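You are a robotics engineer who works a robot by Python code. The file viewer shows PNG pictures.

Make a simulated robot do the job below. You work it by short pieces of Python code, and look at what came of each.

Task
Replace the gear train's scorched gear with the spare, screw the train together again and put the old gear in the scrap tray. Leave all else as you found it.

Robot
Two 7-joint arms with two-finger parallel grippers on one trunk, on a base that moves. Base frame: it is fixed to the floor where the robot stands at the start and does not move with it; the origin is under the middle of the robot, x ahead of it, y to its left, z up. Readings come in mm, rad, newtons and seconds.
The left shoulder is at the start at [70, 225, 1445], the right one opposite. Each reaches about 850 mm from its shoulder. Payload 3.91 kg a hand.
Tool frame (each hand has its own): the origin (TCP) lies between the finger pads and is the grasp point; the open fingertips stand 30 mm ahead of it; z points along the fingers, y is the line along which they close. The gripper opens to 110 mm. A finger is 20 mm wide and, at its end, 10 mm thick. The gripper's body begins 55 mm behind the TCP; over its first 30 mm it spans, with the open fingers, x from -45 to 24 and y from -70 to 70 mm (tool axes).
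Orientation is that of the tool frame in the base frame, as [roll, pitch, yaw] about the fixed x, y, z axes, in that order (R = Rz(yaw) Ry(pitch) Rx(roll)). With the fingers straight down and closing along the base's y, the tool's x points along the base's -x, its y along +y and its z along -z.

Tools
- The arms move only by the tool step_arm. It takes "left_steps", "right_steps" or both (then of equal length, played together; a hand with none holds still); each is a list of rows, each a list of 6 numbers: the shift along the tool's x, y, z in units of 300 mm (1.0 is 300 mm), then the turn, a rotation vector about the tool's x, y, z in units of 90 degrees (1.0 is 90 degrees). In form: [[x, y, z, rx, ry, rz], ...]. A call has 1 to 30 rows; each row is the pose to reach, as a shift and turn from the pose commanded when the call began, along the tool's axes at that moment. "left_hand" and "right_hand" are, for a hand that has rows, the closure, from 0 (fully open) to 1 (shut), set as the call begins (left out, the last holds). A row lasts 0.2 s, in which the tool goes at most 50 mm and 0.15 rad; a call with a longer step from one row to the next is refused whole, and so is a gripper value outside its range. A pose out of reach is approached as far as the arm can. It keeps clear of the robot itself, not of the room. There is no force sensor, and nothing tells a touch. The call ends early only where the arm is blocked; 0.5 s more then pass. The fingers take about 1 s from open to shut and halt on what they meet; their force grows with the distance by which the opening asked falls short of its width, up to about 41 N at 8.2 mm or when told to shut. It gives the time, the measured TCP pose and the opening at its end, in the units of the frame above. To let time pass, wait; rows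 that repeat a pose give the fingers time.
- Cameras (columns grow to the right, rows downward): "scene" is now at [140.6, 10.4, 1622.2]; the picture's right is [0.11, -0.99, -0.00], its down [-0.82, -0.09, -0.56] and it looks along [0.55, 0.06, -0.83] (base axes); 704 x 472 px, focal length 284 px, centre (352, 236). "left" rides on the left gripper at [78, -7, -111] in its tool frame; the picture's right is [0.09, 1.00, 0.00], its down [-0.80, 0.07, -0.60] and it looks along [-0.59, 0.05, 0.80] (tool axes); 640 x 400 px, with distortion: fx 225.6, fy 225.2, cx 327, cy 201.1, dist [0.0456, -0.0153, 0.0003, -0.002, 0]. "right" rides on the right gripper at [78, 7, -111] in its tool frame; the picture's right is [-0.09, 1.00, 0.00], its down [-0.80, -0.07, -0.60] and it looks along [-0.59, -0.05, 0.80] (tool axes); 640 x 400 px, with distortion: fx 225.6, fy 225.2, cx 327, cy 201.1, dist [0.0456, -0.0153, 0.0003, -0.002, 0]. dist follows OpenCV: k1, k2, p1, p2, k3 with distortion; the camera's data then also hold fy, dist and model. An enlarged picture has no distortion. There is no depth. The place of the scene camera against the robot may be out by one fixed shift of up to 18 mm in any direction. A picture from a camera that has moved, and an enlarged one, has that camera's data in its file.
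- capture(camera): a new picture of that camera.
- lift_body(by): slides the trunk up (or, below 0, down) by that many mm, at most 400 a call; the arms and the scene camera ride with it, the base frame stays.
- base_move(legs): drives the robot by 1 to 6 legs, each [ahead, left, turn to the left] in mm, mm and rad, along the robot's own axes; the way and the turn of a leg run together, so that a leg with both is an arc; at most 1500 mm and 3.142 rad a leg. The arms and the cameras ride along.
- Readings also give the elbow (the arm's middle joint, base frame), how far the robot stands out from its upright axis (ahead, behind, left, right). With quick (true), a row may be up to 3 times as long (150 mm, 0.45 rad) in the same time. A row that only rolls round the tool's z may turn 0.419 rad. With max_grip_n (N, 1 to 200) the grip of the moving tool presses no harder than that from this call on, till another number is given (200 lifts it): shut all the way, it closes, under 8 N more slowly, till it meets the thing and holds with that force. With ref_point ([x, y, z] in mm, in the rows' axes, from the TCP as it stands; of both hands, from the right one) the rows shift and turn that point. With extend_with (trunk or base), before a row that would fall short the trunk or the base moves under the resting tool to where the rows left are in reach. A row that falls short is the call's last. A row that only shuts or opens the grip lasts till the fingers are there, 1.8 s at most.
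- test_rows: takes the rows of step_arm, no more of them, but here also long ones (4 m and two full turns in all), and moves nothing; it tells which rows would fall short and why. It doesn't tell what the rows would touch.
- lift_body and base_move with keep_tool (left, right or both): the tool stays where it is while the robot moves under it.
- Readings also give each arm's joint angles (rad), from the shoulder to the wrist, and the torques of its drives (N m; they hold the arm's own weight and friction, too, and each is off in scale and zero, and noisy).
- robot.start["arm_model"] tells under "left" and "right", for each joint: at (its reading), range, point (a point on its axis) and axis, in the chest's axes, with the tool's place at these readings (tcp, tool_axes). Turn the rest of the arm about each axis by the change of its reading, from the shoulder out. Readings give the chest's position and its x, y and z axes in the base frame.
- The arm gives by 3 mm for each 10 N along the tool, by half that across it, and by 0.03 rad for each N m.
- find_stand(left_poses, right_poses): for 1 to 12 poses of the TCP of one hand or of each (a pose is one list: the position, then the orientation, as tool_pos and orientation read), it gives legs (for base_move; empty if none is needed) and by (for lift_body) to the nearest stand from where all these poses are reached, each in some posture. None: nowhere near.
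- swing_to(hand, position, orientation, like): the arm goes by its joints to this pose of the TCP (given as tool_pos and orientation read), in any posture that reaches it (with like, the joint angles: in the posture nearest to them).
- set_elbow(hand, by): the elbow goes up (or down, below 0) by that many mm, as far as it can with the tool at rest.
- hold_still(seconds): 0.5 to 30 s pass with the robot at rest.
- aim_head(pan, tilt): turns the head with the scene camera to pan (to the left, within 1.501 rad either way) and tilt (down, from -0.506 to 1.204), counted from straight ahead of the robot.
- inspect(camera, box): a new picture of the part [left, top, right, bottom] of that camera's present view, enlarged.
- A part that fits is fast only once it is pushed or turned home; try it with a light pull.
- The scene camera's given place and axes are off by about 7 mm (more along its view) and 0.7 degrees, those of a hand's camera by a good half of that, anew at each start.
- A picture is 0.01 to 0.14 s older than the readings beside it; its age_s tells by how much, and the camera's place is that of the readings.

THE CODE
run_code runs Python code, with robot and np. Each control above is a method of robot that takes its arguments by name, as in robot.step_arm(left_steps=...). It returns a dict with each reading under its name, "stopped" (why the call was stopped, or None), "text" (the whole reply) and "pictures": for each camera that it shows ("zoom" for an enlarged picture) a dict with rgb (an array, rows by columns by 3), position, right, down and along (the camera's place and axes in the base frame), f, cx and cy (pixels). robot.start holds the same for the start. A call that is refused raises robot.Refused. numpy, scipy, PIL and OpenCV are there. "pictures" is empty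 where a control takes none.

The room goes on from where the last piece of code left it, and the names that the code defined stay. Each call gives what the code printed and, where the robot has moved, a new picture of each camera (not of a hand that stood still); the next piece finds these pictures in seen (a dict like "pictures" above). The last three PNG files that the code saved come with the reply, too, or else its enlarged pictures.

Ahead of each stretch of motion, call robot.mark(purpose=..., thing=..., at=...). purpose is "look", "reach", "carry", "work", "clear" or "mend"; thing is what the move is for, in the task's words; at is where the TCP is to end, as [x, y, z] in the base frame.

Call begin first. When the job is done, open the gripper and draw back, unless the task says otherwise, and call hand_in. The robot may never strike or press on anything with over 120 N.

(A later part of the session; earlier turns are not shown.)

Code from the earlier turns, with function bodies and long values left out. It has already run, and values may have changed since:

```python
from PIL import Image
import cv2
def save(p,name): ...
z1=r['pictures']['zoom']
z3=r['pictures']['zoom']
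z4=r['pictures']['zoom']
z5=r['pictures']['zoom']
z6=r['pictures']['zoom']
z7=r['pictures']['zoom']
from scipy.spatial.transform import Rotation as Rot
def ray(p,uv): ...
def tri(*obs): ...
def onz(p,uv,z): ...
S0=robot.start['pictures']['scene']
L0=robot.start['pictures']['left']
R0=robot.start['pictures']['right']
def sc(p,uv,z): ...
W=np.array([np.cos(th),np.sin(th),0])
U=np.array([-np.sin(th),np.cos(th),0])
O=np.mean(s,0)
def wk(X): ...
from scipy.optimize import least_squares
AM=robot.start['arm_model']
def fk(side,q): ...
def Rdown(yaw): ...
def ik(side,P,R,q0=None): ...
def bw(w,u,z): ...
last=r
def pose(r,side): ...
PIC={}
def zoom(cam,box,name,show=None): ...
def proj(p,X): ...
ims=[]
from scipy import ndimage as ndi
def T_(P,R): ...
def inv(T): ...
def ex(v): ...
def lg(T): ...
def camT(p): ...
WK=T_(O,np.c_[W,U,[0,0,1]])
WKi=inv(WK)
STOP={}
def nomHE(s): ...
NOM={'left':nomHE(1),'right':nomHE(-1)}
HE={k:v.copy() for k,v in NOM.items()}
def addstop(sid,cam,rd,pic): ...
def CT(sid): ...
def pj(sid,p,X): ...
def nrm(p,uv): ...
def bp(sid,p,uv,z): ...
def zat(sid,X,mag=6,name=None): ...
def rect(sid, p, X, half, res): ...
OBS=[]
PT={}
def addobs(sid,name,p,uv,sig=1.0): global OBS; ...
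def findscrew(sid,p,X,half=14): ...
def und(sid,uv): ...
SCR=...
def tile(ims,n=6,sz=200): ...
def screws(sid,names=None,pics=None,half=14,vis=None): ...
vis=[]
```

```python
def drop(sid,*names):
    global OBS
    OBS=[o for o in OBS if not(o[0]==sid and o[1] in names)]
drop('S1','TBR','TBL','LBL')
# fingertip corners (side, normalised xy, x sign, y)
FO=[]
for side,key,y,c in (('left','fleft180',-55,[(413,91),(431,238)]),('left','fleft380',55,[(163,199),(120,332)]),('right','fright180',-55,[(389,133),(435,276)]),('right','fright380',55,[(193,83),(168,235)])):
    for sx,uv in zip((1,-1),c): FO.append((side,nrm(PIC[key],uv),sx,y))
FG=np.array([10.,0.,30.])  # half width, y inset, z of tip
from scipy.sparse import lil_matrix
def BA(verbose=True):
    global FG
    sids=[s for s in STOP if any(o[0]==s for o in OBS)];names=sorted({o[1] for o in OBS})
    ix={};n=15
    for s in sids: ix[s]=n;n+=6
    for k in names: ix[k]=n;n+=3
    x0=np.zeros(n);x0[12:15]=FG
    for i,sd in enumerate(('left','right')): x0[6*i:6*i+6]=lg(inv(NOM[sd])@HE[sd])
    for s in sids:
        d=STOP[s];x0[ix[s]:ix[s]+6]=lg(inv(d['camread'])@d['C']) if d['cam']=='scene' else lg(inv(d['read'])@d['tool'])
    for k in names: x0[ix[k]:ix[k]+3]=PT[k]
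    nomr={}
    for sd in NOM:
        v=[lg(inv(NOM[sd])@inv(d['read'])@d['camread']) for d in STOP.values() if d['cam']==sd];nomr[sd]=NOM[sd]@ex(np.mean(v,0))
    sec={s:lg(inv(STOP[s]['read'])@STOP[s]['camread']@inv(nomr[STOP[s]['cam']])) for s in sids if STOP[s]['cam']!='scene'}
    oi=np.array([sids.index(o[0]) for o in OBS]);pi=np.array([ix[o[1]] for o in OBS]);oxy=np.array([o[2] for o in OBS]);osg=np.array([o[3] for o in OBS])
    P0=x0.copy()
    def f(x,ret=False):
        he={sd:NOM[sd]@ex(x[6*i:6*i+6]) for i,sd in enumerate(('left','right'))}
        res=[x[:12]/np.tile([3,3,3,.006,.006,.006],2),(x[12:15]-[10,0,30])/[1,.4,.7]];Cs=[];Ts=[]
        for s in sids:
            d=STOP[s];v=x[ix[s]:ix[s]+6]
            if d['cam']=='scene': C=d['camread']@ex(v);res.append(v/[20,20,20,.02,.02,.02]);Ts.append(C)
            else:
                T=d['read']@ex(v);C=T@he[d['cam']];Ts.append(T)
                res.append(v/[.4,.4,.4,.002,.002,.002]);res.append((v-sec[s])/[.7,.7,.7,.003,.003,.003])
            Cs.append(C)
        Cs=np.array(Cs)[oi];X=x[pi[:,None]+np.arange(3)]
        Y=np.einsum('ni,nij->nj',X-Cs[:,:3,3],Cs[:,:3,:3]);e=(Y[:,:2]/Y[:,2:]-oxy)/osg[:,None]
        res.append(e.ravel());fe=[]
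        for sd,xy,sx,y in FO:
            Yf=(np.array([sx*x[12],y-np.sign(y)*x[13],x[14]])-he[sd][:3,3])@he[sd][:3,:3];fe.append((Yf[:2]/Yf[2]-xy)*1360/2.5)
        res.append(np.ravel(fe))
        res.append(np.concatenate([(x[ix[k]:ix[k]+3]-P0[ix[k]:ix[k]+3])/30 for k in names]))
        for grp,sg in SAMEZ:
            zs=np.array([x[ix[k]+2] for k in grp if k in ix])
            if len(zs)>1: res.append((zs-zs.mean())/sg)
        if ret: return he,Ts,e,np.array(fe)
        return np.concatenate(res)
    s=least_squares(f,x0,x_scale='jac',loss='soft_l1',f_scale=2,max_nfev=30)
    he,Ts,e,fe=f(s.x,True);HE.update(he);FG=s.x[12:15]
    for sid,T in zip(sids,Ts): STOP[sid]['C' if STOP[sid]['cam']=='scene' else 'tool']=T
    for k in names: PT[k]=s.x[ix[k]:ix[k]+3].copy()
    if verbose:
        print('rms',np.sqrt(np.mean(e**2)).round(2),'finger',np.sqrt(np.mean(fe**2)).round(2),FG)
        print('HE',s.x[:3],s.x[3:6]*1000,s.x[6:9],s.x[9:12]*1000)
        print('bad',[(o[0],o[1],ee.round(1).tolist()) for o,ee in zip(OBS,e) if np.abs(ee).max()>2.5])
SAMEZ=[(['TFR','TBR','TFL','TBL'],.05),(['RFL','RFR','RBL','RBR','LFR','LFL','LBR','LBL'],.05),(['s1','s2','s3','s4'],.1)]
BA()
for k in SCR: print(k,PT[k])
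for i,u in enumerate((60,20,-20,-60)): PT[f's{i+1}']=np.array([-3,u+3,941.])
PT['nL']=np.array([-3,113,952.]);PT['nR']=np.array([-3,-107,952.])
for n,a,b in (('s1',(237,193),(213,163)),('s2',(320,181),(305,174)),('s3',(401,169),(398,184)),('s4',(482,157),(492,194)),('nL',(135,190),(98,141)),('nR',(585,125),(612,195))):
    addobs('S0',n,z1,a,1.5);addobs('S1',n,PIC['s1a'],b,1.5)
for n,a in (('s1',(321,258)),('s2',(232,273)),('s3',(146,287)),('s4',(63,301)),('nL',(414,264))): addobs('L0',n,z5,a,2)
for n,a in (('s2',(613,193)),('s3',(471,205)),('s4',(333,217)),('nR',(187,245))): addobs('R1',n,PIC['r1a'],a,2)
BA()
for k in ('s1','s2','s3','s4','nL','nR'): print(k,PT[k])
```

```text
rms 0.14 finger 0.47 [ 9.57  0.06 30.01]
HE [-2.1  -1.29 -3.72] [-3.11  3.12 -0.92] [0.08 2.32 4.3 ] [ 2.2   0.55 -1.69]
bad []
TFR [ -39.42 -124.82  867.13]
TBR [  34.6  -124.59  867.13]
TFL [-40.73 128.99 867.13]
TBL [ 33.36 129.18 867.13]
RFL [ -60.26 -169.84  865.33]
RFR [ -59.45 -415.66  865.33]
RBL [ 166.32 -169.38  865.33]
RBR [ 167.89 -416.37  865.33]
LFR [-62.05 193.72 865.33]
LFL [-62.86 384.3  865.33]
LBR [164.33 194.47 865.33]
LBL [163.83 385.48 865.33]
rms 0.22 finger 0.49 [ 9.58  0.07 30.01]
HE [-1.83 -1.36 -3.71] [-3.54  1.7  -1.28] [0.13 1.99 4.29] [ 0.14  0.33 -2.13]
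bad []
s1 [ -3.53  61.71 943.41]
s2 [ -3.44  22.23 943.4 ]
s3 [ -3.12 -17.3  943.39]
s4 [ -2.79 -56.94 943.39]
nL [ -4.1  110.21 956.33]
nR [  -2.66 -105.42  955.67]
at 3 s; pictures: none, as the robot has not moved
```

```python
def circ(X,r,n=72): a=np.linspace(0,2*np.pi,n);return np.array(X,float)+np.c_[r*np.cos(a),r*np.sin(a),0*a]
def draw(sid,p,curves,cols=[(255,0,0),(0,255,0),(0,128,255),(255,0,255),(255,255,0)],im=None,scale=1):
    if im is None: im=cv2.resize(p['rgb'],None,fx=scale,fy=scale,interpolation=cv2.INTER_CUBIC)
    for i,c in enumerate(curves):
        uv=(pj(sid,p,c)+.5)*scale-.5;cv2.polylines(im,[np.round(uv*16).astype(np.int32)],False,cols[i%len(cols)],1,cv2.LINE_AA,4)
    return im
p=zat('R1',PT['nR']-[0,0,8],5,'R1nut');n=PT['nR']
a=draw('R1',p,[circ(n,14),circ(n-[0,0,10],14),circ(n,4.5)])
p2=zat('R1',PT['s4']-[10,0,10],5,'R1s4');n=PT['s4']
b=draw('R1',p2,[circ(n,4),circ(n-[0,0,4],7)])
Image.fromarray(np.hstack([a,b])).save('a.png')
p=zoom('scene',[318,140,430,215],'s1samp','b.png')
print('bridge FL corner',[bp('S1',PIC['s1a'],(67,182),z) for z in (938,942)],[bp('S0',z1,(111,240),z) for z in (938,942)],[bp('L0',z5,(475,198),z) for z in (938,942)])
print('bridge FR corner',[bp('S1',PIC['s1a'],(640,243),z) for z in (938,942)],[bp('R1',PIC['r1a'],(128,184),z) for z in (938,942)])
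```

```text
bridge FL corner [array([-16.9 , 123.12, 938.  ]), array([-18.44, 122.32, 942.  ])] [array([-16.32, 124.07, 938.  ]), array([-19.21, 124.44, 942.  ])] [array([-15.01, 129.6 , 938.  ]), array([-17.68, 134.  , 942.  ])]
bridge FR corner [array([ -14.98, -119.89,  938.  ]), array([ -16.54, -119.27,  942.  ])] [array([ -15.92, -118.27,  938.  ]), array([ -17.36, -119.98,  942.  ])]
at 3 s; pictures: a.png, b.png
```

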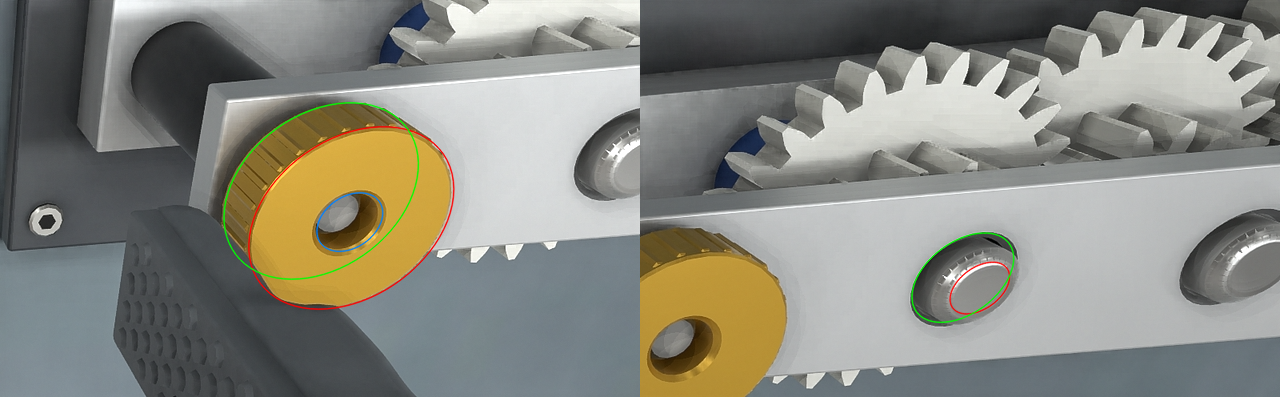

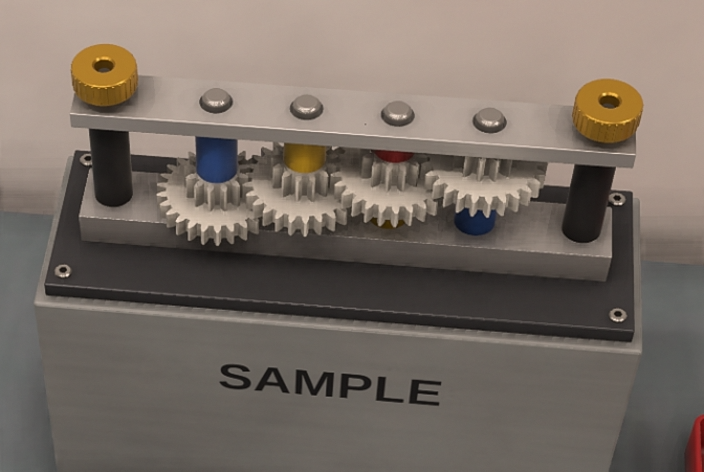

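```python
def TW(p,yaw): return T_(np.array(p,float),Rdown(np.radians(yaw)))
def yawof(T): return np.degrees(np.arctan2(-T[1,0],-T[0,0]))
CMD={s:dict(p=(WKi@T_(*pose(last,s)))[:3,3],yaw=0.06) for s in('left','right')}
def mkpath(p0,y0,wps,y1=None,vmax=36,v0=6,v1=4,acc=9,rad=25,yspan=(0,1),wmax=8.2):
    """rounded polyline, returns list of (p,yaw)"""
    P=[np.array(p0,float)]+[np.array(w,float) for w in wps];pts=[P[0]]
    rads=rad if np.ndim(rad) else [rad]*len(P)
    for i in range(1,len(P)-1):
        a,b,c=P[i-1],P[i],P[i+1];la,lc=np.linalg.norm(b-a),np.linalg.norm(c-b)
        ra=min(rads[i-1],la*(.95 if i==1 else .5));rc=min(rads[i-1],lc*(.95 if i==len(P)-2 else .5))
        s,e=b+(a-b)/la*ra,b+(c-b)/lc*rc
        pts+=list(np.linspace(pts[-1],s,40)[1:])
        pts+=[(1-t)**2*s+2*t*(1-t)*b+t*t*e for t in np.linspace(0,1,30)[1:]]
    pts+=list(np.linspace(pts[-1],P[-1],60)[1:]);pts=np.array(pts)
    s=np.r_[0,np.cumsum(np.linalg.norm(np.diff(pts,axis=0),axis=1))];L=s[-1]
    S=np.linspace(0,L,1500);Q=np.c_[[np.interp(S,s,pts[:,k]) for k in range(3)]].T
    y1=y0 if y1 is None else y1
    a,b=[(y*L if 0<=y<=1 else (y if y>1 else L+y)) for y in yspan]
    f=np.clip((S-a)/(b-a),0,1);Y=y0+(y1-y0)*f
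    ds=S[1];vm=np.full(len(S),float(vmax))
    dy=np.abs(np.gradient(Y,ds));vm=np.minimum(vm,wmax/np.maximum(dy,1e-9))
    t_=np.gradient(Q,ds,axis=0);kap=np.linalg.norm(np.gradient(t_,ds,axis=0),axis=1);kap=ndi.median_filter(kap,9)
    vm=np.minimum(vm,np.sqrt(1.5*acc/np.maximum(kap,1e-9)))
    vm[0]=min(vm[0],v0);vm[-1]=min(vm[-1],v1)
    for i in range(1,len(S)): vm[i]=min(vm[i],np.sqrt(vm[i-1]**2+2*acc*ds))
    for i in range(len(S)-2,-1,-1): vm[i]=min(vm[i],np.sqrt(vm[i+1]**2+2*acc*ds*.7))
    t=np.r_[0,np.cumsum(ds/((vm[1:]+vm[:-1])/2))];n=int(np.ceil(t[-1]));ts=np.linspace(0,t[-1],n+1)[1:]
    return [(np.array([np.interp(x,t,Q[:,k]) for k in range(3)]),float(np.interp(x,t,Y))) for x in ts]
def P_(side,wps,yaw=None,**k): return mkpath(CMD[side]['p'],CMD[side]['yaw'],wps,yaw,**k)
def torows(side,path):
    Ti=inv(TW(CMD[side]['p'],CMD[side]['yaw']));rows=[]
    for p,y in path:
        D=Ti@TW(p,y);dy=-(y-CMD[side]['yaw'])
        rows.append([float(v) for v in D[:3,3]/300]+[0.,0.,float(dy/90)])
    return rows
def meas(side): return WKi@T_(*pose(last,side))
def report(side):
    T=meas(side);c=CMD[side];e=lg(inv(T_(np.zeros(3),TW(c['p'],c['yaw'])[:3,:3].T))@T_(np.zeros(3),T[:3,:3].T))
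    print(side,'cmd',c['p'],round(c['yaw'],1),'meas-cmd',T[:3,3]-c['p'],'dyaw',round((yawof(T)-c['yaw']+180)%360-180,2),'zaxis mrad',T[:2,2]*1000,'w',last[side+'_grip_width'],'\n   q',np.array(last[side+'_joint angles']),'tq',np.array(last[side+'_joint torques']))
LOG=[]
def run(left=None,right=None,lw=None,rw=None,quiet=False,**kw):
    global last
    n=max(len(left or []),len(right or []));assert n<=30,n
    a={};ps={'left':left,'right':right}
    for side,w in(('left',lw),('right',rw)):
        p=ps[side]
        if p:
            p=p+[p[-1]]*(n-len(p));a[side+'_steps']=torows(side,p)
            if w is not None: a[side+'_hand']=float(np.clip(1-w/110,0,1))
    last=robot.step_arm(**a,**kw)
    for side in ps:
        if ps[side]:
            CMD[side]=dict(p=np.array(ps[side][-1][0]),yaw=ps[side][-1][1])
            if not quiet: report(side)
            LOG.append((side,CMD[side]['p'].copy(),CMD[side]['yaw'],meas(side),last[side+'_grip_width'],last[side+'_joint torques']))
    if last['stopped']: print('STOPPED',last['stopped'],last['text'])
    return last
def test(**k):
    r=robot.test_rows(**{s+'_steps':torows(s,p) for s,p in k.items()});print(r['text'])
def mark(purpose,thing,p): robot.mark(purpose=purpose,thing=thing,at=[round(float(x),1) for x in bw(*p)])
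nR=PT['nR'].copy()
pa=P_('right',[[nR[0],nR[1],998]],-125);print(len(pa))
test(right=pa)
test(right=[(pa[-1][0],-125.)]+[(np.array([nR[0],nR[1],974]),float(y)) for y in range(-125,216,20)])
for nm in('nR','nL'):
  q,e,mg=ik('right',np.array([PT[nm][0]+405,PT[nm][1]+20,974-1444]),Rdown(0));print(q,e,mg)
```

```text
16
every row is in reach
right hand would fall short: row 10, 11, 12, 13, 14, 15, 16, 17, 18, 19 (row 10: the arm would meet the robot's body; short by 0.0 mm and 0.07 rad; another posture of the arm reaches the last pose; with extend_with the robot looks for a place from which the rows are in reach)
[-0.04 -0.08 -0.2   1.69 -0.68 -1.7   0.87] 0.0001051437313418463 0.30545147880471424
[ 0.27 -0.27 -0.73  1.21 -0.28 -1.6   1.05] 0.004517426742415903 0.1329180068023138
at 3 s; pictures: scene
```

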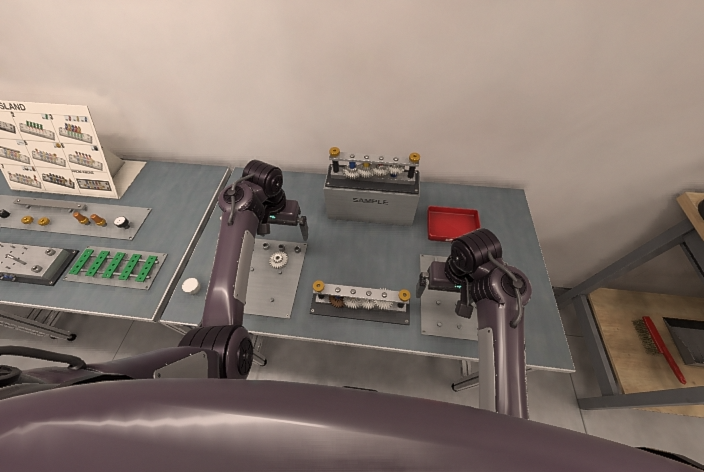

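```python
def ik2(side,p,yaw,q2,q0=None):
    m=AM[side];P=np.array([p[0]+405,p[1]+20,p[2]-1444]);R=Rdown(np.radians(yaw));q0=np.array(m['at']) if q0 is None else q0
    def f(q):
        a,r,_=fk(side,q);return np.r_[a-P,200*Rot.from_matrix(r.T@R).as_rotvec(),100*(q[1]-q2)]
    s=least_squares(f,q0);return s.x,np.linalg.norm(s.fun),fk(side,s.x)[2][3]+[-405,-20,1444]
for side,p in(('right',(-3,-105,974)),('right',(-4,110,974)),('left',(-4,110,974))):
    q0=None
    for q2 in(-.3,-.1,.1,.3,.5,.7,.9,1.1):
        q,e,el=ik2(side,p,0,q2,q0);q0=q;print(side,p,q,round(e,1),el)
for yy in (-125,-135,-145,-155,-170):
    print(yy,robot.test_rows(right_steps=torows('right',[(np.array([nR[0],nR[1],998]),-60.),(np.array([nR[0],nR[1],974]),float(yy))]))['text'])
```

```text
right (-3, -105, 974) [ 0.09 -0.3   0.11  1.51 -1.57 -1.88  1.49] 0.0 [-293.65 -158.75 1160.15]
right (-3, -105, 974) [-0.03 -0.1  -0.16  1.67 -0.82 -1.71  0.98] 0.0 [-326.61 -212.15 1145.81]
right (-3, -105, 974) [ 0.12  0.1  -0.71  1.62  1.1  -1.74 -0.39] 0.0 [-288.9  -262.29 1148.49]
right (-3, -105, 974) [ 0.75  0.29 -1.61  1.34  2.1  -2.47 -0.69] 1.0 [-139.62 -312.15 1230.07]
right (-3, -105, 974) [ 0.75  0.32 -1.61  1.38  2.11 -2.46 -0.69] 19.5 [-141.22 -320.68 1231.42]
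right (-3, -105, 974) [ 0.75  0.35 -1.61  1.42  2.11 -2.46 -0.69] 38.0 [-142.82 -328.68 1232.91]
right (-3, -105, 974) [ 0.75  0.37 -1.61  1.46  2.12 -2.45 -0.69] 56.6 [-144.45 -336.25 1234.53]
right (-3, -105, 974) [ 0.75  0.4  -1.61  1.49  2.13 -2.45 -0.69] 75.2 [-146.1  -343.49 1236.26]
right (-4, 110, 974) [ 0.45 -0.3  -0.65  1.01 -1.13 -1.51  1.84] 0.3 [-201.21 -145.81 1196.76]
right (-4, 110, 974) [ 0.26 -0.24 -0.77  1.26 -0.17 -1.59  0.97] 15.4 [-252.19 -160.01 1169.67]
right (-4, 110, 974) [ 0.24 -0.21 -0.79  1.3  -0.19 -1.57  1.  ] 33.8 [-255.03 -168.97 1166.16]
right (-4, 110, 974) [ 0.24 -0.18 -0.82  1.34 -0.22 -1.56  1.05] 52.1 [-257.05 -178.7  1163.07]
right (-4, 110, 974) [ 0.23 -0.14 -0.84  1.37 -0.27 -1.53  1.12] 70.3 [-257.84 -189.5  1160.49]
right (-4, 110, 974) [ 0.24 -0.09 -0.86  1.4  -0.39 -1.49  1.26] 88.3 [-255.13 -202.45 1159.04]
right (-4, 110, 974) [ 0.93  0.07 -1.47  1.3  -1.2  -0.6   2.6 ] 95.9 [ -97.03 -245.2  1266.82]
right (-4, 110, 974) [ 0.92  0.11 -1.47  1.36 -1.16 -0.6   2.59] 113.3 [ -98.69 -258.4  1265.04]
left (-4, 110, 974) [ 0.06 -0.3   0.24  1.58 -1.55 -1.88  1.32] 0.0 [-300.72  120.43 1158.47]
left (-4, 110, 974) [-0.07 -0.1  -0.04  1.73 -0.81 -1.71  0.84] 0.0 [-339.25  173.88 1145.38]
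left (-4, 110, 974) [-0.04  0.1  -0.45  1.75  0.61 -1.7  -0.15] 0.0 [-333.33  225.9  1144.62]
left (-4, 110, 974) [ 0.35  0.3  -1.    1.52  1.78 -2.04 -0.85] 0.0 [-228.16  277.27 1174.87]
left (-4, 110, 974) [ 0.75  0.42 -1.61  1.42  2.14 -2.49 -0.75] 8.2 [-147.24  310.   1238.89]
left (-4, 110, 974) [ 0.75  0.45 -1.61  1.46  2.15 -2.49 -0.75] 26.7 [-149.34  317.5  1240.93]
left (-4, 110, 974) [ 0.75  0.48 -1.61  1.49  2.16 -2.49 -0.75] 45.4 [-151.44  324.63 1243.07]
left (-4, 110, 974) [ 0.75  0.5  -1.61  1.53  2.17 -2.49 -0.76] 64.0 [-153.58  331.47 1245.28]
-125 every row is in reach
-135 every row is in reach
-145 every row is in reach
-155 every row is in reach
-170 every row is in reach
at 3 s; pictures: scene
```

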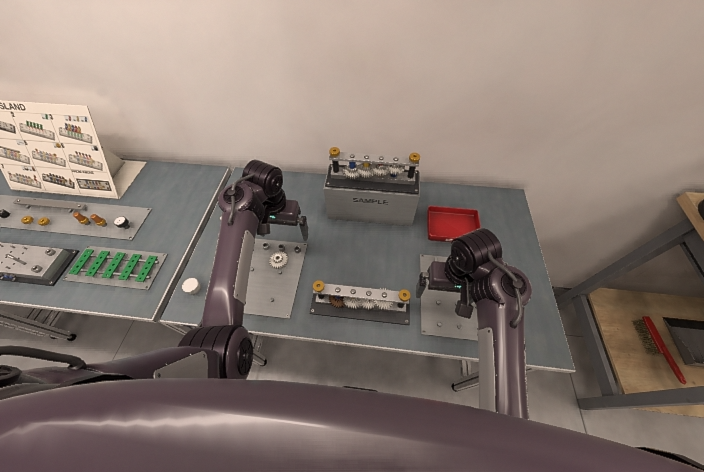

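```python
mark("reach","right thumb nut of the gear train",[nR[0],nR[1],974])
pa=P_('right',[[nR[0],nR[1],996]],-160)
run(right=pa,rw=46)
```

```text
right cmd [  -2.66 -105.42  996.  ] -160.0 meas-cmd [-4.26 -1.07  2.5 ] dyaw 0.03 zaxis mrad [-3.81 -4.15] w 45.8 
   q [ 0.03  0.12 -0.59  1.78  0.57 -1.77  2.82] tq [ 8.22 -3.19  1.2   7.94  0.03 -0.15 -0.05]
at 8 s; pictures: scene, right
```

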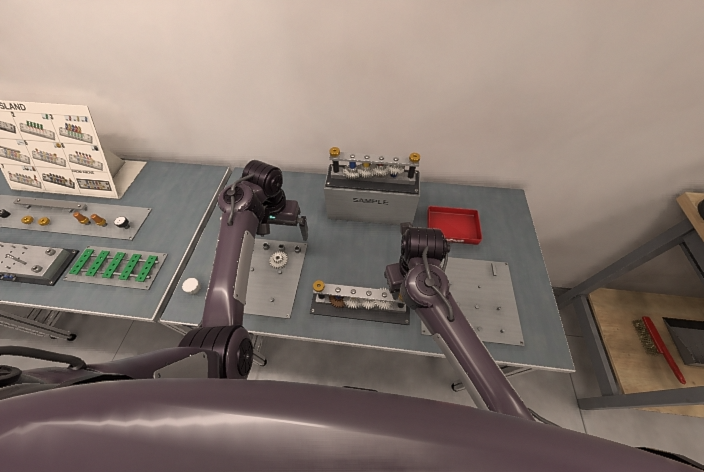

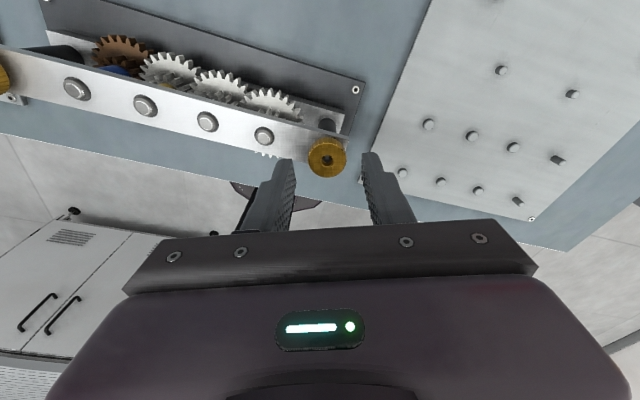

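```python
print(last['text'])
def newstop(sid,side):
    pic=robot.capture(camera=side)['pictures'][side]
    return addstop(sid,side,last,pic)
newstop('R2','right');vis=[]
screws('R2',vis=vis,half=10)
def circfit(sid,p,X,r,pol=0,dr=1.0,angs=None,res=0.05,ch=None,fixr=False,it=3):
    """fit a horizontal circle's edge; pol=+1: brighter inside, -1: darker inside"""
    X=np.array(X,float);img=p['rgb'].astype(np.float32);g=img.mean(2) if ch is None else img@np.array(ch,np.float32)
    g=cv2.GaussianBlur(g,(0,0),1.0);A=np.radians(np.arange(0,360,4) if angs is None else angs)
    for k in range(it):
        rr=np.arange(r-dr,r+dr+1e-6,res);Q=X+np.stack([np.outer(np.cos(A),rr),np.outer(np.sin(A),rr),np.zeros((len(A),len(rr)))],-1)
        uv=pj(sid,p,Q.reshape(-1,3)).astype(np.float32)
        v=cv2.remap(g,uv[:,0].reshape(len(A),-1),uv[:,1].reshape(len(A),-1),cv2.INTER_LINEAR,borderMode=cv2.BORDER_REPLICATE)
        d=-np.gradient(v,axis=1);d=np.abs(d) if pol==0 else d*pol
        j=d[:,1:-1].argmax(1)+1;w=d[np.arange(len(A)),j];E=Q[np.arange(len(A)),j][:,:2];ok=w>0.25*np.median(w)
        f=lambda x:np.linalg.norm(E[ok]-x[:2],axis=1)-(r if fixr else x[2])
        s=least_squares(f,np.r_[X[:2],r],loss='cauchy',f_scale=0.08)
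        X[:2]=s.x[:2];r=r if fixr else s.x[2];dr=max(dr*.6,.3)
    return X,r,float(np.mean(np.abs(s.fun)<.15))
def showc(sid,p,X,r,half,txt=''):
    res=2*half/300;im,f=rect(sid,p,X,half,res);c=(im.shape[0]-1)/2
    for rr in np.atleast_1d(r):
        for a in np.radians(np.arange(0,360,12)): cv2.circle(im,(int((c+rr/res*np.cos(a))*16),int((c+rr/res*np.sin(a))*16)),16,(255,0,0),-1,cv2.LINE_AA,4)
    cv2.putText(im,txt,(4,20),0,0.6,(255,255,0),2);return im
for k in('s1','s2','s3','s4'):
    p=zat('R2',PT[k],name='R2'+k);vis.append(showc('R2',p,PT[k],4,10,k))
p=zat('R2',PT['nR'],name='R2nR');vis.append(showc('R2',p,PT['nR'],[14,5],17,'nR'))
Image.fromarray(tile(vis,5,240)).save('a.png')
```

```text
t: 7.8
left_tool_pos: [727.4, 225.9, 998.4]
left_orientation: [-3.141, -0.002, -2.849]
left_grip_width: 110.1
left_joint angles: [0.318, -0.012, 0.182, 1.382, -0.511, -1.709, 0.339]
left_joint torques: [12.68, 1.64, -0.39, 8.37, -0.04, 0.04, -0.05]
left_elbow: [395.3, 99.6, 1165.7]
right_tool_pos: [698.8, -133.5, 998.5]
right_orientation: [3.139, 0.005, 0.641]
right_grip_width: 45.8
right_joint angles: [0.03, 0.115, -0.588, 1.78, 0.574, -1.775, 2.819]
right_joint torques: [8.22, -3.19, 1.2, 7.94, 0.03, -0.15, -0.05]
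right_elbow: [448.3, -382.0, 1143.6]
right joints allow a turn about the tool's z of: [0.698, -2.967]
trunk travel left (down, up): [-940.0, 0.0]
robot x, y, heading: [287.8, -168.8, 0.299]
stands out: [585.0, 265.0, 322.0, 313.0]
chest position: [288.4, -166.3, 1446.0]
chest axes: [[0.9575, 0.2883, -0.0034], [-0.2883, 0.9575, -0.0005], [0.0031, 0.0014, 1.0]]
head pan, tilt: [0.115, 0.976]
R2 [('TBR', [-5.6, -0.4]), ('RFL', [-1.6, 3.5]), ('RFR', [-6.2, -1.5]), ('LFR', [-5.2, 0.8])]
at 8 s; pictures: a.png
```

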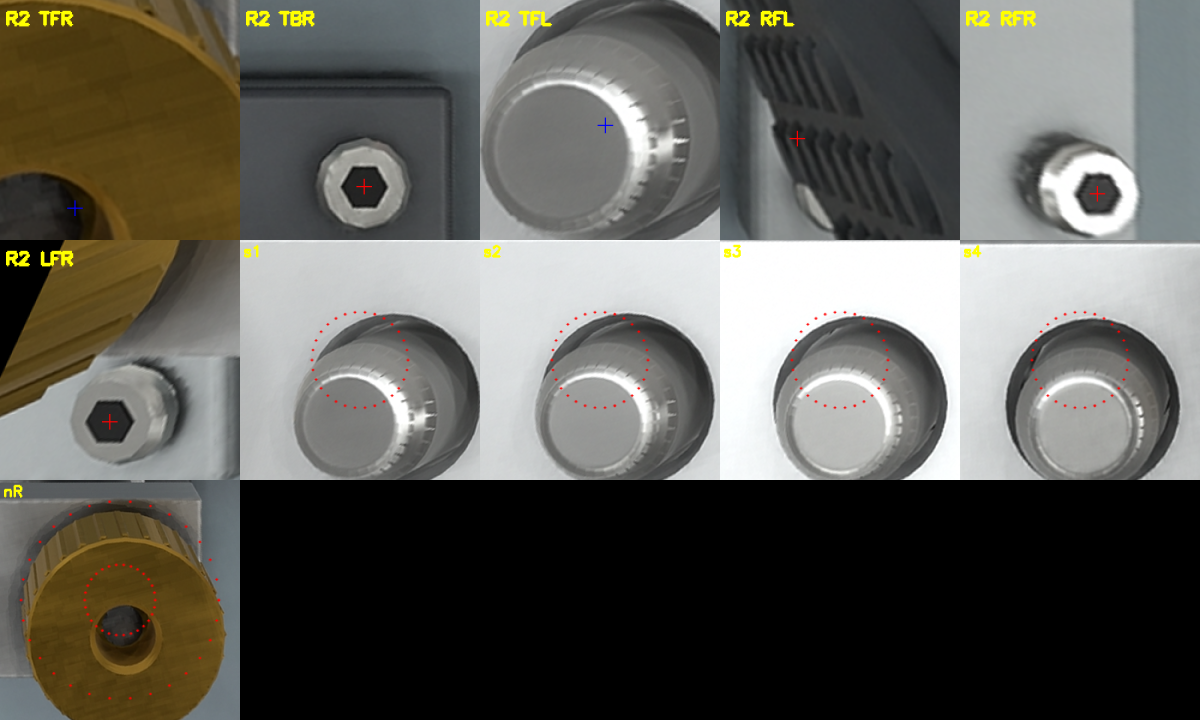

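```python
drop('R2','RFL');vis=[]
for k,du in(('s1',1.0),('s2',.7),('s3',.3),('s4',0)):
    p=PIC['R2'+k];X,r,q=circfit('R2',p,PT[k]+[-5.45,du,0],3.55,0,.45);print(k,X,r,q);vis.append(showc('R2',p,X,r,8,k));addobs('R2',k,p,pj('R2',p,X)[0],1.5)
p=PIC['R2nR'];X,r,q=circfit('R2',p,PT['nR']+[-5.5,-.8,0],5,0,.7);print(X,r,q);vis.append(showc('R2',p,X,[r,13.5],17,'nR'));addobs('R2','nR',p,pj('R2',p,X)[0],1.5)
p=PIC['R1nut'];X,r,q=circfit('R1',p,PT['nR'],5,0,.7);print(X,r,q);vis.append(showc('R1',p,X,[r,13.5],17,'nR'));addobs('R1','nR',p,pj('R1',p,X)[0],1.5)
p=PIC['R1s4'];X,r,q=circfit('R1',p,PT['s4'],3.55,0,.45);print(X,r,q);vis.append(showc('R1',p,X,r,8,'s4'))
Image.fromarray(tile(vis,4,260)).save('a.png')
BA()
for k in ('s1','s2','s3','s4','nL','nR','TFR','TBR','RFR'): print(k,PT[k])
for s in('R1','R2','L1','L0','R0'): print(s,STOP[s]['tool'][:3,3],lg(inv(STOP[s]['read'])@STOP[s]['tool'])*[1,1,1,1e3,1e3,1e3])
```

```text
s1 [ -8.82  62.63 943.41] 3.8432782692584757 0.9047619047619048
s2 [ -8.7  22.7 943.4] 3.8326568737693085 0.8111111111111111
s3 [ -8.7  -17.23 943.39] 3.8820520119209183 0.9545454545454546
s4 [ -8.22 -57.15 943.39] 4.050837434203159 0.8111111111111111
[  -8.35 -106.33  955.67] 4.926093415395836 0.6777777777777778
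[  -2.48 -105.48  955.67] 5.086926873068932 1.0
[ -2.45 -56.57 943.39] 3.848958753734563 0.9222222222222223
rms 0.24 finger 0.55 [ 9.81 -1.2  30.27]
HE [-1.32 -1.05 -7.4 ] [-3.5  -1.11 -1.42] [0.1  2.7  0.73] [ 2.65  0.54 -1.54]
bad []
s1 [ -5.77  61.71 947.43]
s2 [ -5.64  22.1  947.42]
s3 [ -5.57 -17.51 947.42]
s4 [ -5.14 -57.1  947.41]
nL [ -5.99 109.96 959.85]
nR [  -5.05 -105.78  959.98]
TFR [ -41.73 -124.82  871.18]
TBR [  32.02 -124.58  871.18]
RFR [ -61.73 -415.02  869.06]
R1 [  -3.47 -196.47  999.12] [ 0.47 -0.05 -0.22 -0.15  0.38 -0.49]
R2 [  -6.35 -106.71  998.06] [ 0.46  0.39  0.44  0.07  0.62 -0.71]
L1 [125.96 228.36 998.68] [ 0.14  0.06  0.32 -0.66  0.82 -0.15]
L0 [-51.58 306.13 999.32] [-0.25  0.09 -0.43  0.71 -1.33 -0.18]
R0 [-297.82  -62.72  999.49] [-0.19 -0.16 -0.09  0.24 -0.16  0.68]
at 8 s; pictures: a.png
```

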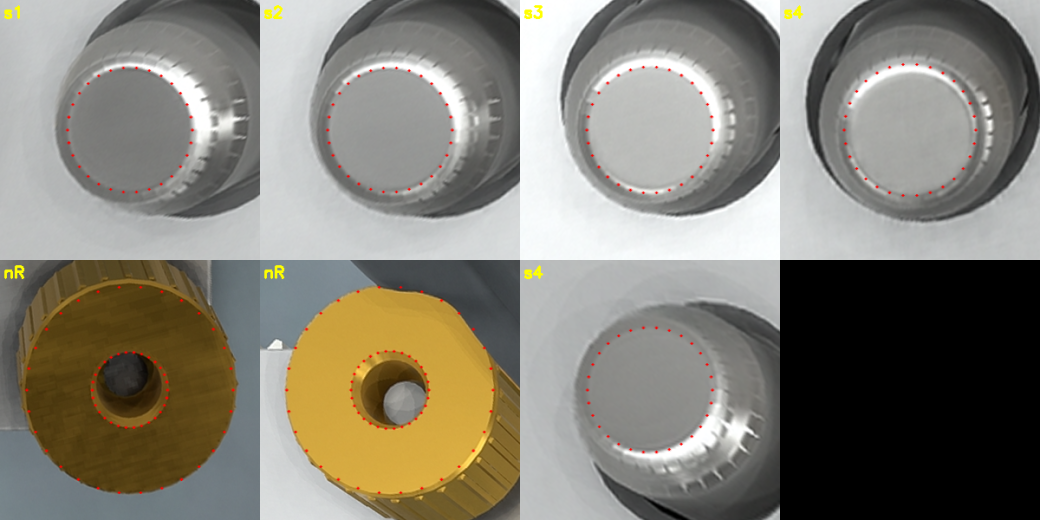

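```python
a=zoom('right',[240,140,346,206],'fr46a');b=zoom('right',[320,135,426,201],'fr46b')
def crop(p,uv,h=40,s=4):
    x,y=int(uv[0]),int(uv[1]);im=cv2.copyMakeBorder(p['rgb'],h,h,h,h,0)[y:y+2*h,x:x+2*h].astype(np.float32)
    im=np.clip((im/255)**.7*255*1.2,0,255).astype(np.uint8)
    im=cv2.resize(im,None,fx=s,fy=s,interpolation=cv2.INTER_CUBIC);cv2.drawMarker(im,(int((uv[0]-x+h+.5)*s),int((uv[1]-y+h+.5)*s)),(255,0,0),cv2.MARKER_CROSS,8);return im
def fpix(side,p,sx,y):
    Y=(np.array([sx*FG[0],y-np.sign(y)*FG[1],FG[2]])-HE[side][:3,3])@HE[side][:3,:3];return Y[:2]/Y[2]*p['f']+[p['cx'],p['cy']]
ims=[]
for key,y in(('fright180',-55),('fright380',55),('fr46a',-22.9),('fr46b',22.9)):
    for sx in(1,-1):
        uv=fpix('right',PIC[key],sx,y);print(key,sx,uv);ims.append(crop(PIC[key],uv,30,5))
Image.fromarray(tile(ims,4,300)).save('a.png')
Image.fromarray(np.hstack([a['rgb'],b['rgb']])).save('b.png')
```

```text
fright180 1 [389.29 133.04]
fright180 -1 [436.6  276.29]
fright380 1 [189.96  83.83]
fright380 -1 [168.45 237.9 ]
fr46a 1 [309.9  111.74]
fr46a -1 [338.5 257.6]
fr46b 1 [255.73 107.47]
fr46b -1 [254.92 258.14]
at 8 s; pictures: a.png, b.png
```

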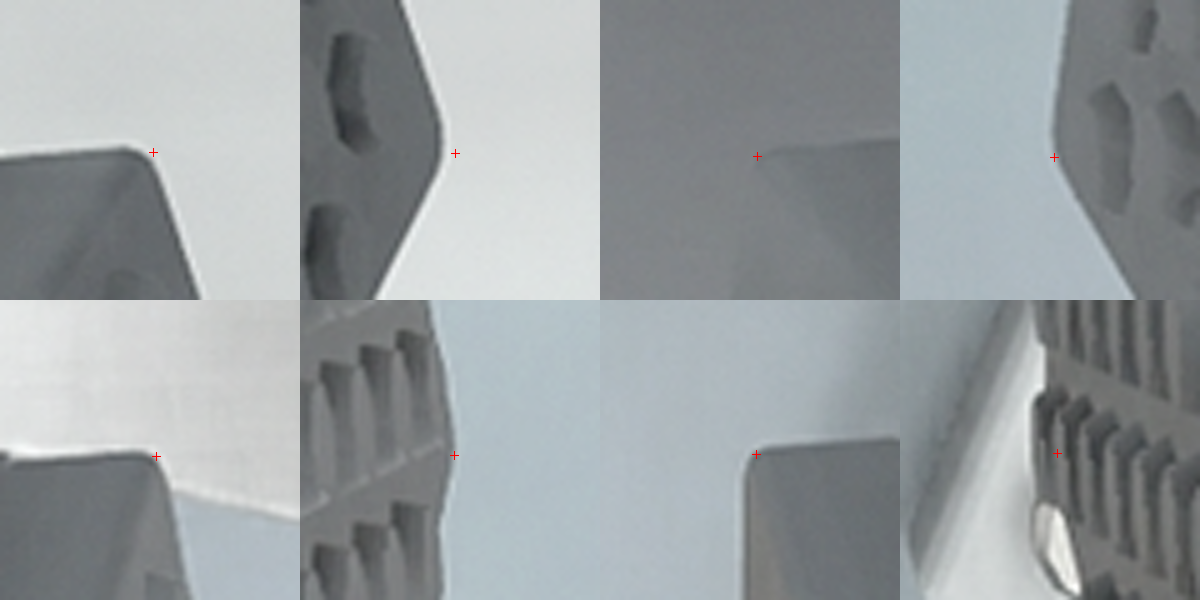

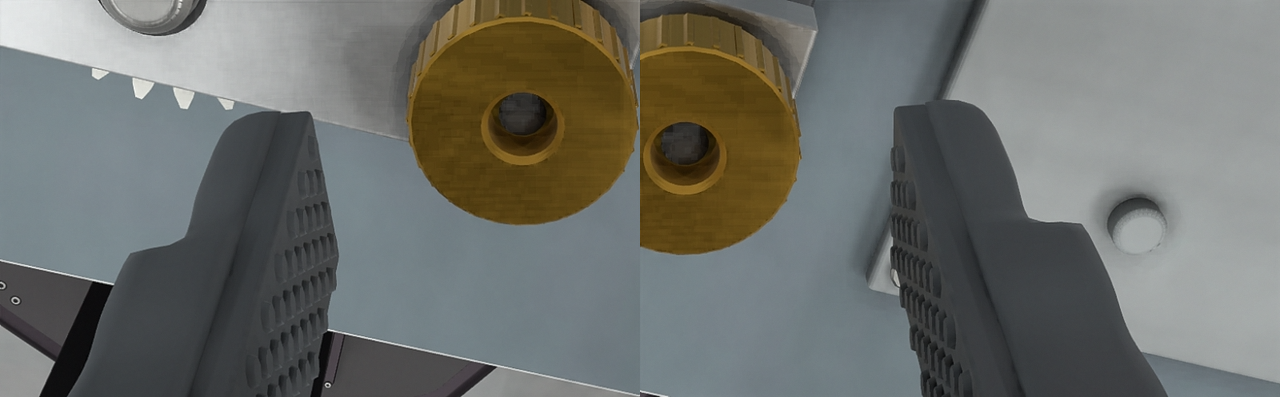

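```python
FO+= [('right',nrm(PIC['fr46a'],(309.9,111)),1,-22.9),('right',nrm(PIC['fr46b'],(254.5,106.5)),1,22.9)]
import inspect as _i
BA()
for k in ('s4','nL','nR'): print(k,PT[k])
def sync(side,sid=None):
    T=STOP[sid]['tool'] if sid else meas(side);CMD[side]['p']=T[:3,3].copy()
sync('right','R2');sync('left')
nR=PT['nR'].copy();ZN=nR[2]+18.5
run(right=P_('right',[[nR[0],nR[1],ZN]],vmax=10,v0=5,v1=3))
def hold(side,n=1): return [(CMD[side]['p'].copy(),CMD[side]['yaw'])]*n
def grip(side,w,f=None,n=1):
    k={} if f is None else dict(max_grip_n=f)
    return run(**{side:hold(side,n),side[0]+'w':w},**k)
```

```text
rms 0.25 finger 0.51 [ 9.82 -1.16 30.23]
HE [-1.28 -1.05 -7.35] [-3.57 -1.35 -1.46] [0.12 2.76 0.74] [ 2.73  0.51 -1.48]
bad []
s4 [ -5.14 -57.11 947.47]
nL [ -5.97 109.93 959.87]
nR [  -5.05 -105.78  960.03]
right cmd [  -5.05 -105.78  978.53] -160.0 meas-cmd [ 0.92  0.95 -0.83] dyaw 0.03 zaxis mrad [-3.81 -4.15] w 45.8 
   q [ 0.02  0.09 -0.59  1.71  0.63 -1.72  2.75] tq [ 7.91 -3.67  0.64  7.98  0.01 -0.08  0.06]
at 9 s; pictures: scene, right
```

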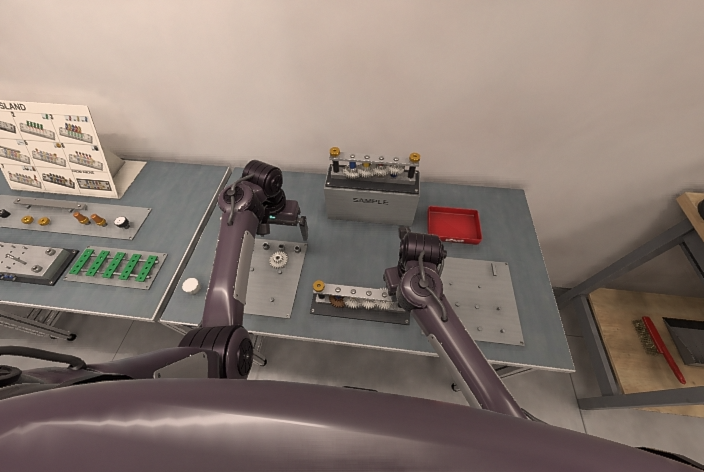

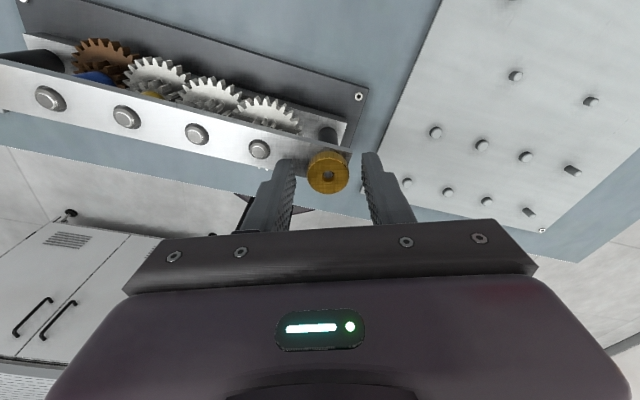

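```python
def locate(sid,verbose=True):
    d=STOP[sid];ob=[o for o in OBS if o[0]==sid]
    def f(v,ret=False):
        C=d['read']@ex(v)@HE[d['cam']];e=[]
        for _,n,xy,sg in ob:
            Y=(PT[n]-C[:3,3])@C[:3,:3];e.append((Y[:2]/Y[2]-xy)/sg)
        if ret: return np.array(e)
        return np.r_[v/[.5,.5,.5,.002,.002,.002],np.ravel(e)]
    s=least_squares(f,np.zeros(6),x_scale=[1,1,1,.005,.005,.005]);s=least_squares(f,s.x,loss='cauchy',f_scale=2,x_scale=[1,1,1,.005,.005,.005])
    d['tool']=d['read']@ex(s.x);e=f(s.x,True)
    bad=[o[1] for o,ee in zip(ob,e) if np.abs(ee).max()>4];drop(sid,*bad)
    T=d['tool']
    if verbose: print(sid,'tcp',T[:3,3],'yaw',round(yawof(T),2),'z',T[:2,2]*1000,'n',len(ob),'bad',bad,'res',np.median(np.abs(e)).round(2) if len(ob) else None,'vs read',T[:3,3]-d['read'][:3,3])
    return T
def shafts(sid,names=('s1','s2','s3','s4'),vis=None):
    out=[]
    for k in names:
        f=STOP[sid]['full'];uv=pj(sid,f,PT[k])[0]
        if not(12<uv[0]<f['rgb'].shape[1]-12 and 8<uv[1]<225): continue
        p=zat(sid,PT[k],name=sid+k);X,r,q=circfit(sid,p,PT[k],3.8,0,.5,fixr=False)
        if vis is not None: vis.append(showc(sid,p,X,r,8,k))
        if q>.6 and abs(r-3.8)<.25: addobs(sid,k,p,pj(sid,p,X)[0],1.5);out.append((k,(X-PT[k])[:2].round(1).tolist()))
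    print(sid,out)
newstop('R3','right');vis=[]
screws('R3',['TBR','TBL','RFR'],vis=vis,half=8);locate('R3');shafts('R3',vis=vis);T=locate('R3')
p=zat('R3',PT['nR'],name='R3nR');X,r,q=circfit('R3',p,PT['nR'],5,0,.6);print(X,r,q);vis.append(showc('R3',p,X,[r,13.5],17))
print('nut in tool',inv(T)@np.r_[X,1])
Image.fromarray(tile(vis,8,150)).save('a.png')
```

```text
R3 [('TBR', [0.7, 0.7]), ('RFR', [0.1, 1.3])]
R3 tcp [  -4.73 -105.5   977.82] yaw -159.86 z [-4.17 -4.68] n 2 bad [] res 0.24 vs read [-0.6  -0.67  0.12]
R3 [('s3', [0.2, -0.1]), ('s4', [-0.3, -0.1])]
R3 tcp [  -4.68 -105.44  977.88] yaw -159.86 z [-4.29 -4.65] n 4 bad [] res 0.37 vs read [-0.56 -0.61  0.18]
[  -4.84 -105.61  960.03] 4.879243100781576 0.6707317073170732
nut in tool [-0.1   0.05 17.85  1.  ]
at 9 s; pictures: a.png
```

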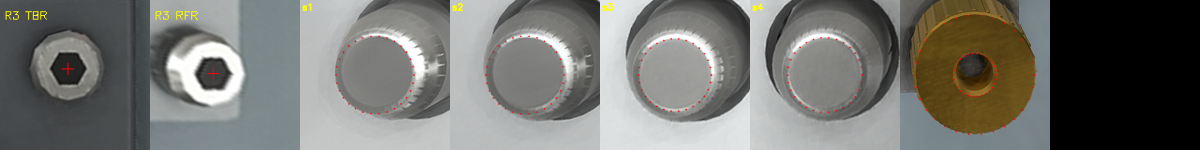

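```python
def roll(side,y1,dz=0,wmax=18,dxy=(0,0)):
    y0=CMD[side]['yaw'];A=abs(y1-y0)
    if dz or np.any(dxy): wmax=min(wmax,8.3)
    n=2
    while True:
        v=np.minimum(1,np.minimum(np.arange(1,n+1),np.arange(n,0,-1))/(3 if wmax>10 else 1.5));v=v/v.sum()*A
        if v.max()<=wmax: break
        n+=1
    f=np.cumsum(v)/A
    return [(CMD[side]['p']+np.array([dxy[0],dxy[1],dz])*x,y0+(y1-y0)*x) for x in f]
mark("work","right thumb nut: unscrew",CMD['right']['p'])
pa=roll('right',20);test(right=pa)
grip('right',0)
```

```text
every row is in reach
right cmd [  -5.05 -105.78  978.53] -160.0 meas-cmd [-0.95  1.3  -0.93] dyaw -0.03 zaxis mrad [-0.99 -3.12] w 26.0 
   q [ 0.02  0.09 -0.59  1.72  0.63 -1.71  2.76] tq [ 8.08 -3.41 -0.14  7.2   0.04 -0.07  0.13]
at 10 s; pictures: scene, right
```

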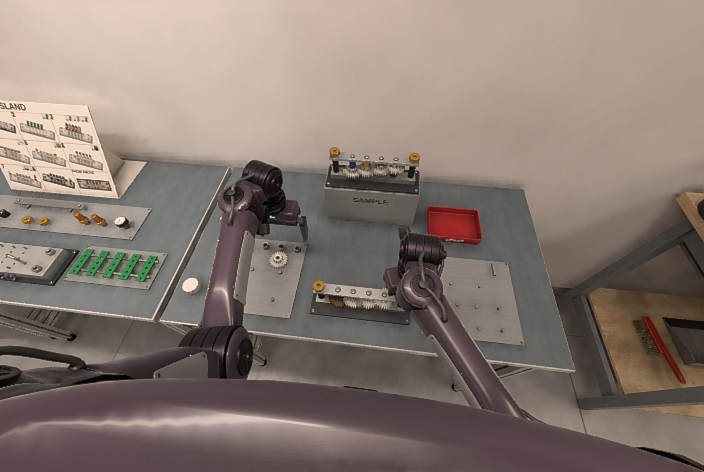

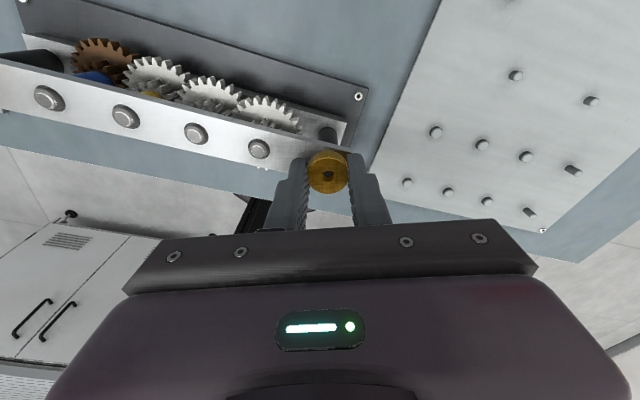

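```python
newstop('R4','right');screws('R4',['TBR','TBL','RFR'],half=8);locate('R4');shafts('R4');T=locate('R4')
pA=zat('R4',PT['nR'],name='R4nR')
run(right=pa)
newstop('R5','right');vis=[];screws('R5',vis=vis,half=8);locate('R5');shafts('R5',vis=vis);T=locate('R5')
pB=zat('R5',PT['nR'],name='R5nR')
Image.fromarray(np.hstack([pA['rgb'],pB['rgb']])).save('a.png');Image.fromarray(tile(vis,8,150)).save('b.png')
```

```text
R4 [('TBR', [-0.8, 1.4]), ('RFR', [-1.3, 1.9])]
R4 tcp [  -5.3  -105.85  977.65] yaw -159.92 z [-0.38 -3.8 ] n 2 bad [] res 0.16 vs read [ 0.7  -1.38  0.05]
R4 [('s3', [0.0, -0.1]), ('s4', [-0.4, -0.1])]
R4 tcp [  -5.23 -105.76  977.64] yaw -159.93 z [-0.63 -4.01] n 4 bad [] res 0.38 vs read [ 0.77 -1.29  0.04]
right cmd [  -5.05 -105.78  978.53] 20.0 meas-cmd [ 0.08  0.58 -0.03] dyaw 0.12 zaxis mrad [-0.2   0.56] w 26.0 
   q [-0.05 -0.07 -0.21  1.72 -0.65 -1.71  0.5 ] tq [ 9.53 -4.54 -1.72  7.96 -0.08  0.48  0.04]
R5 [('TFR', [-0.3, 0.0]), ('TBR', [-0.6, -0.3]), ('TFL', [-2.1, -0.3]), ('RFL', [0.1, -0.2]), ('RBR', [1.9, 1.7]), ('LFR', [-2.6, -0.4]), ('LBL', [-4.8, 2.2])]
R5 tcp [  -4.58 -105.38  978.66] yaw 19.68 z [-0.28  0.44] n 7 bad ['LBL'] res 0.42 vs read [ 0.39 -0.18  0.16]
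R5 [('s1', [0.3, -0.3]), ('s4', [0.4, 0.5])]
R5 tcp [  -4.84 -105.53  978.55] yaw 19.7 z [2.14 1.41] n 8 bad [] res 0.51 vs read [ 0.13 -0.33  0.05]
at 13 s; pictures: scene, right, a.png, b.png
```

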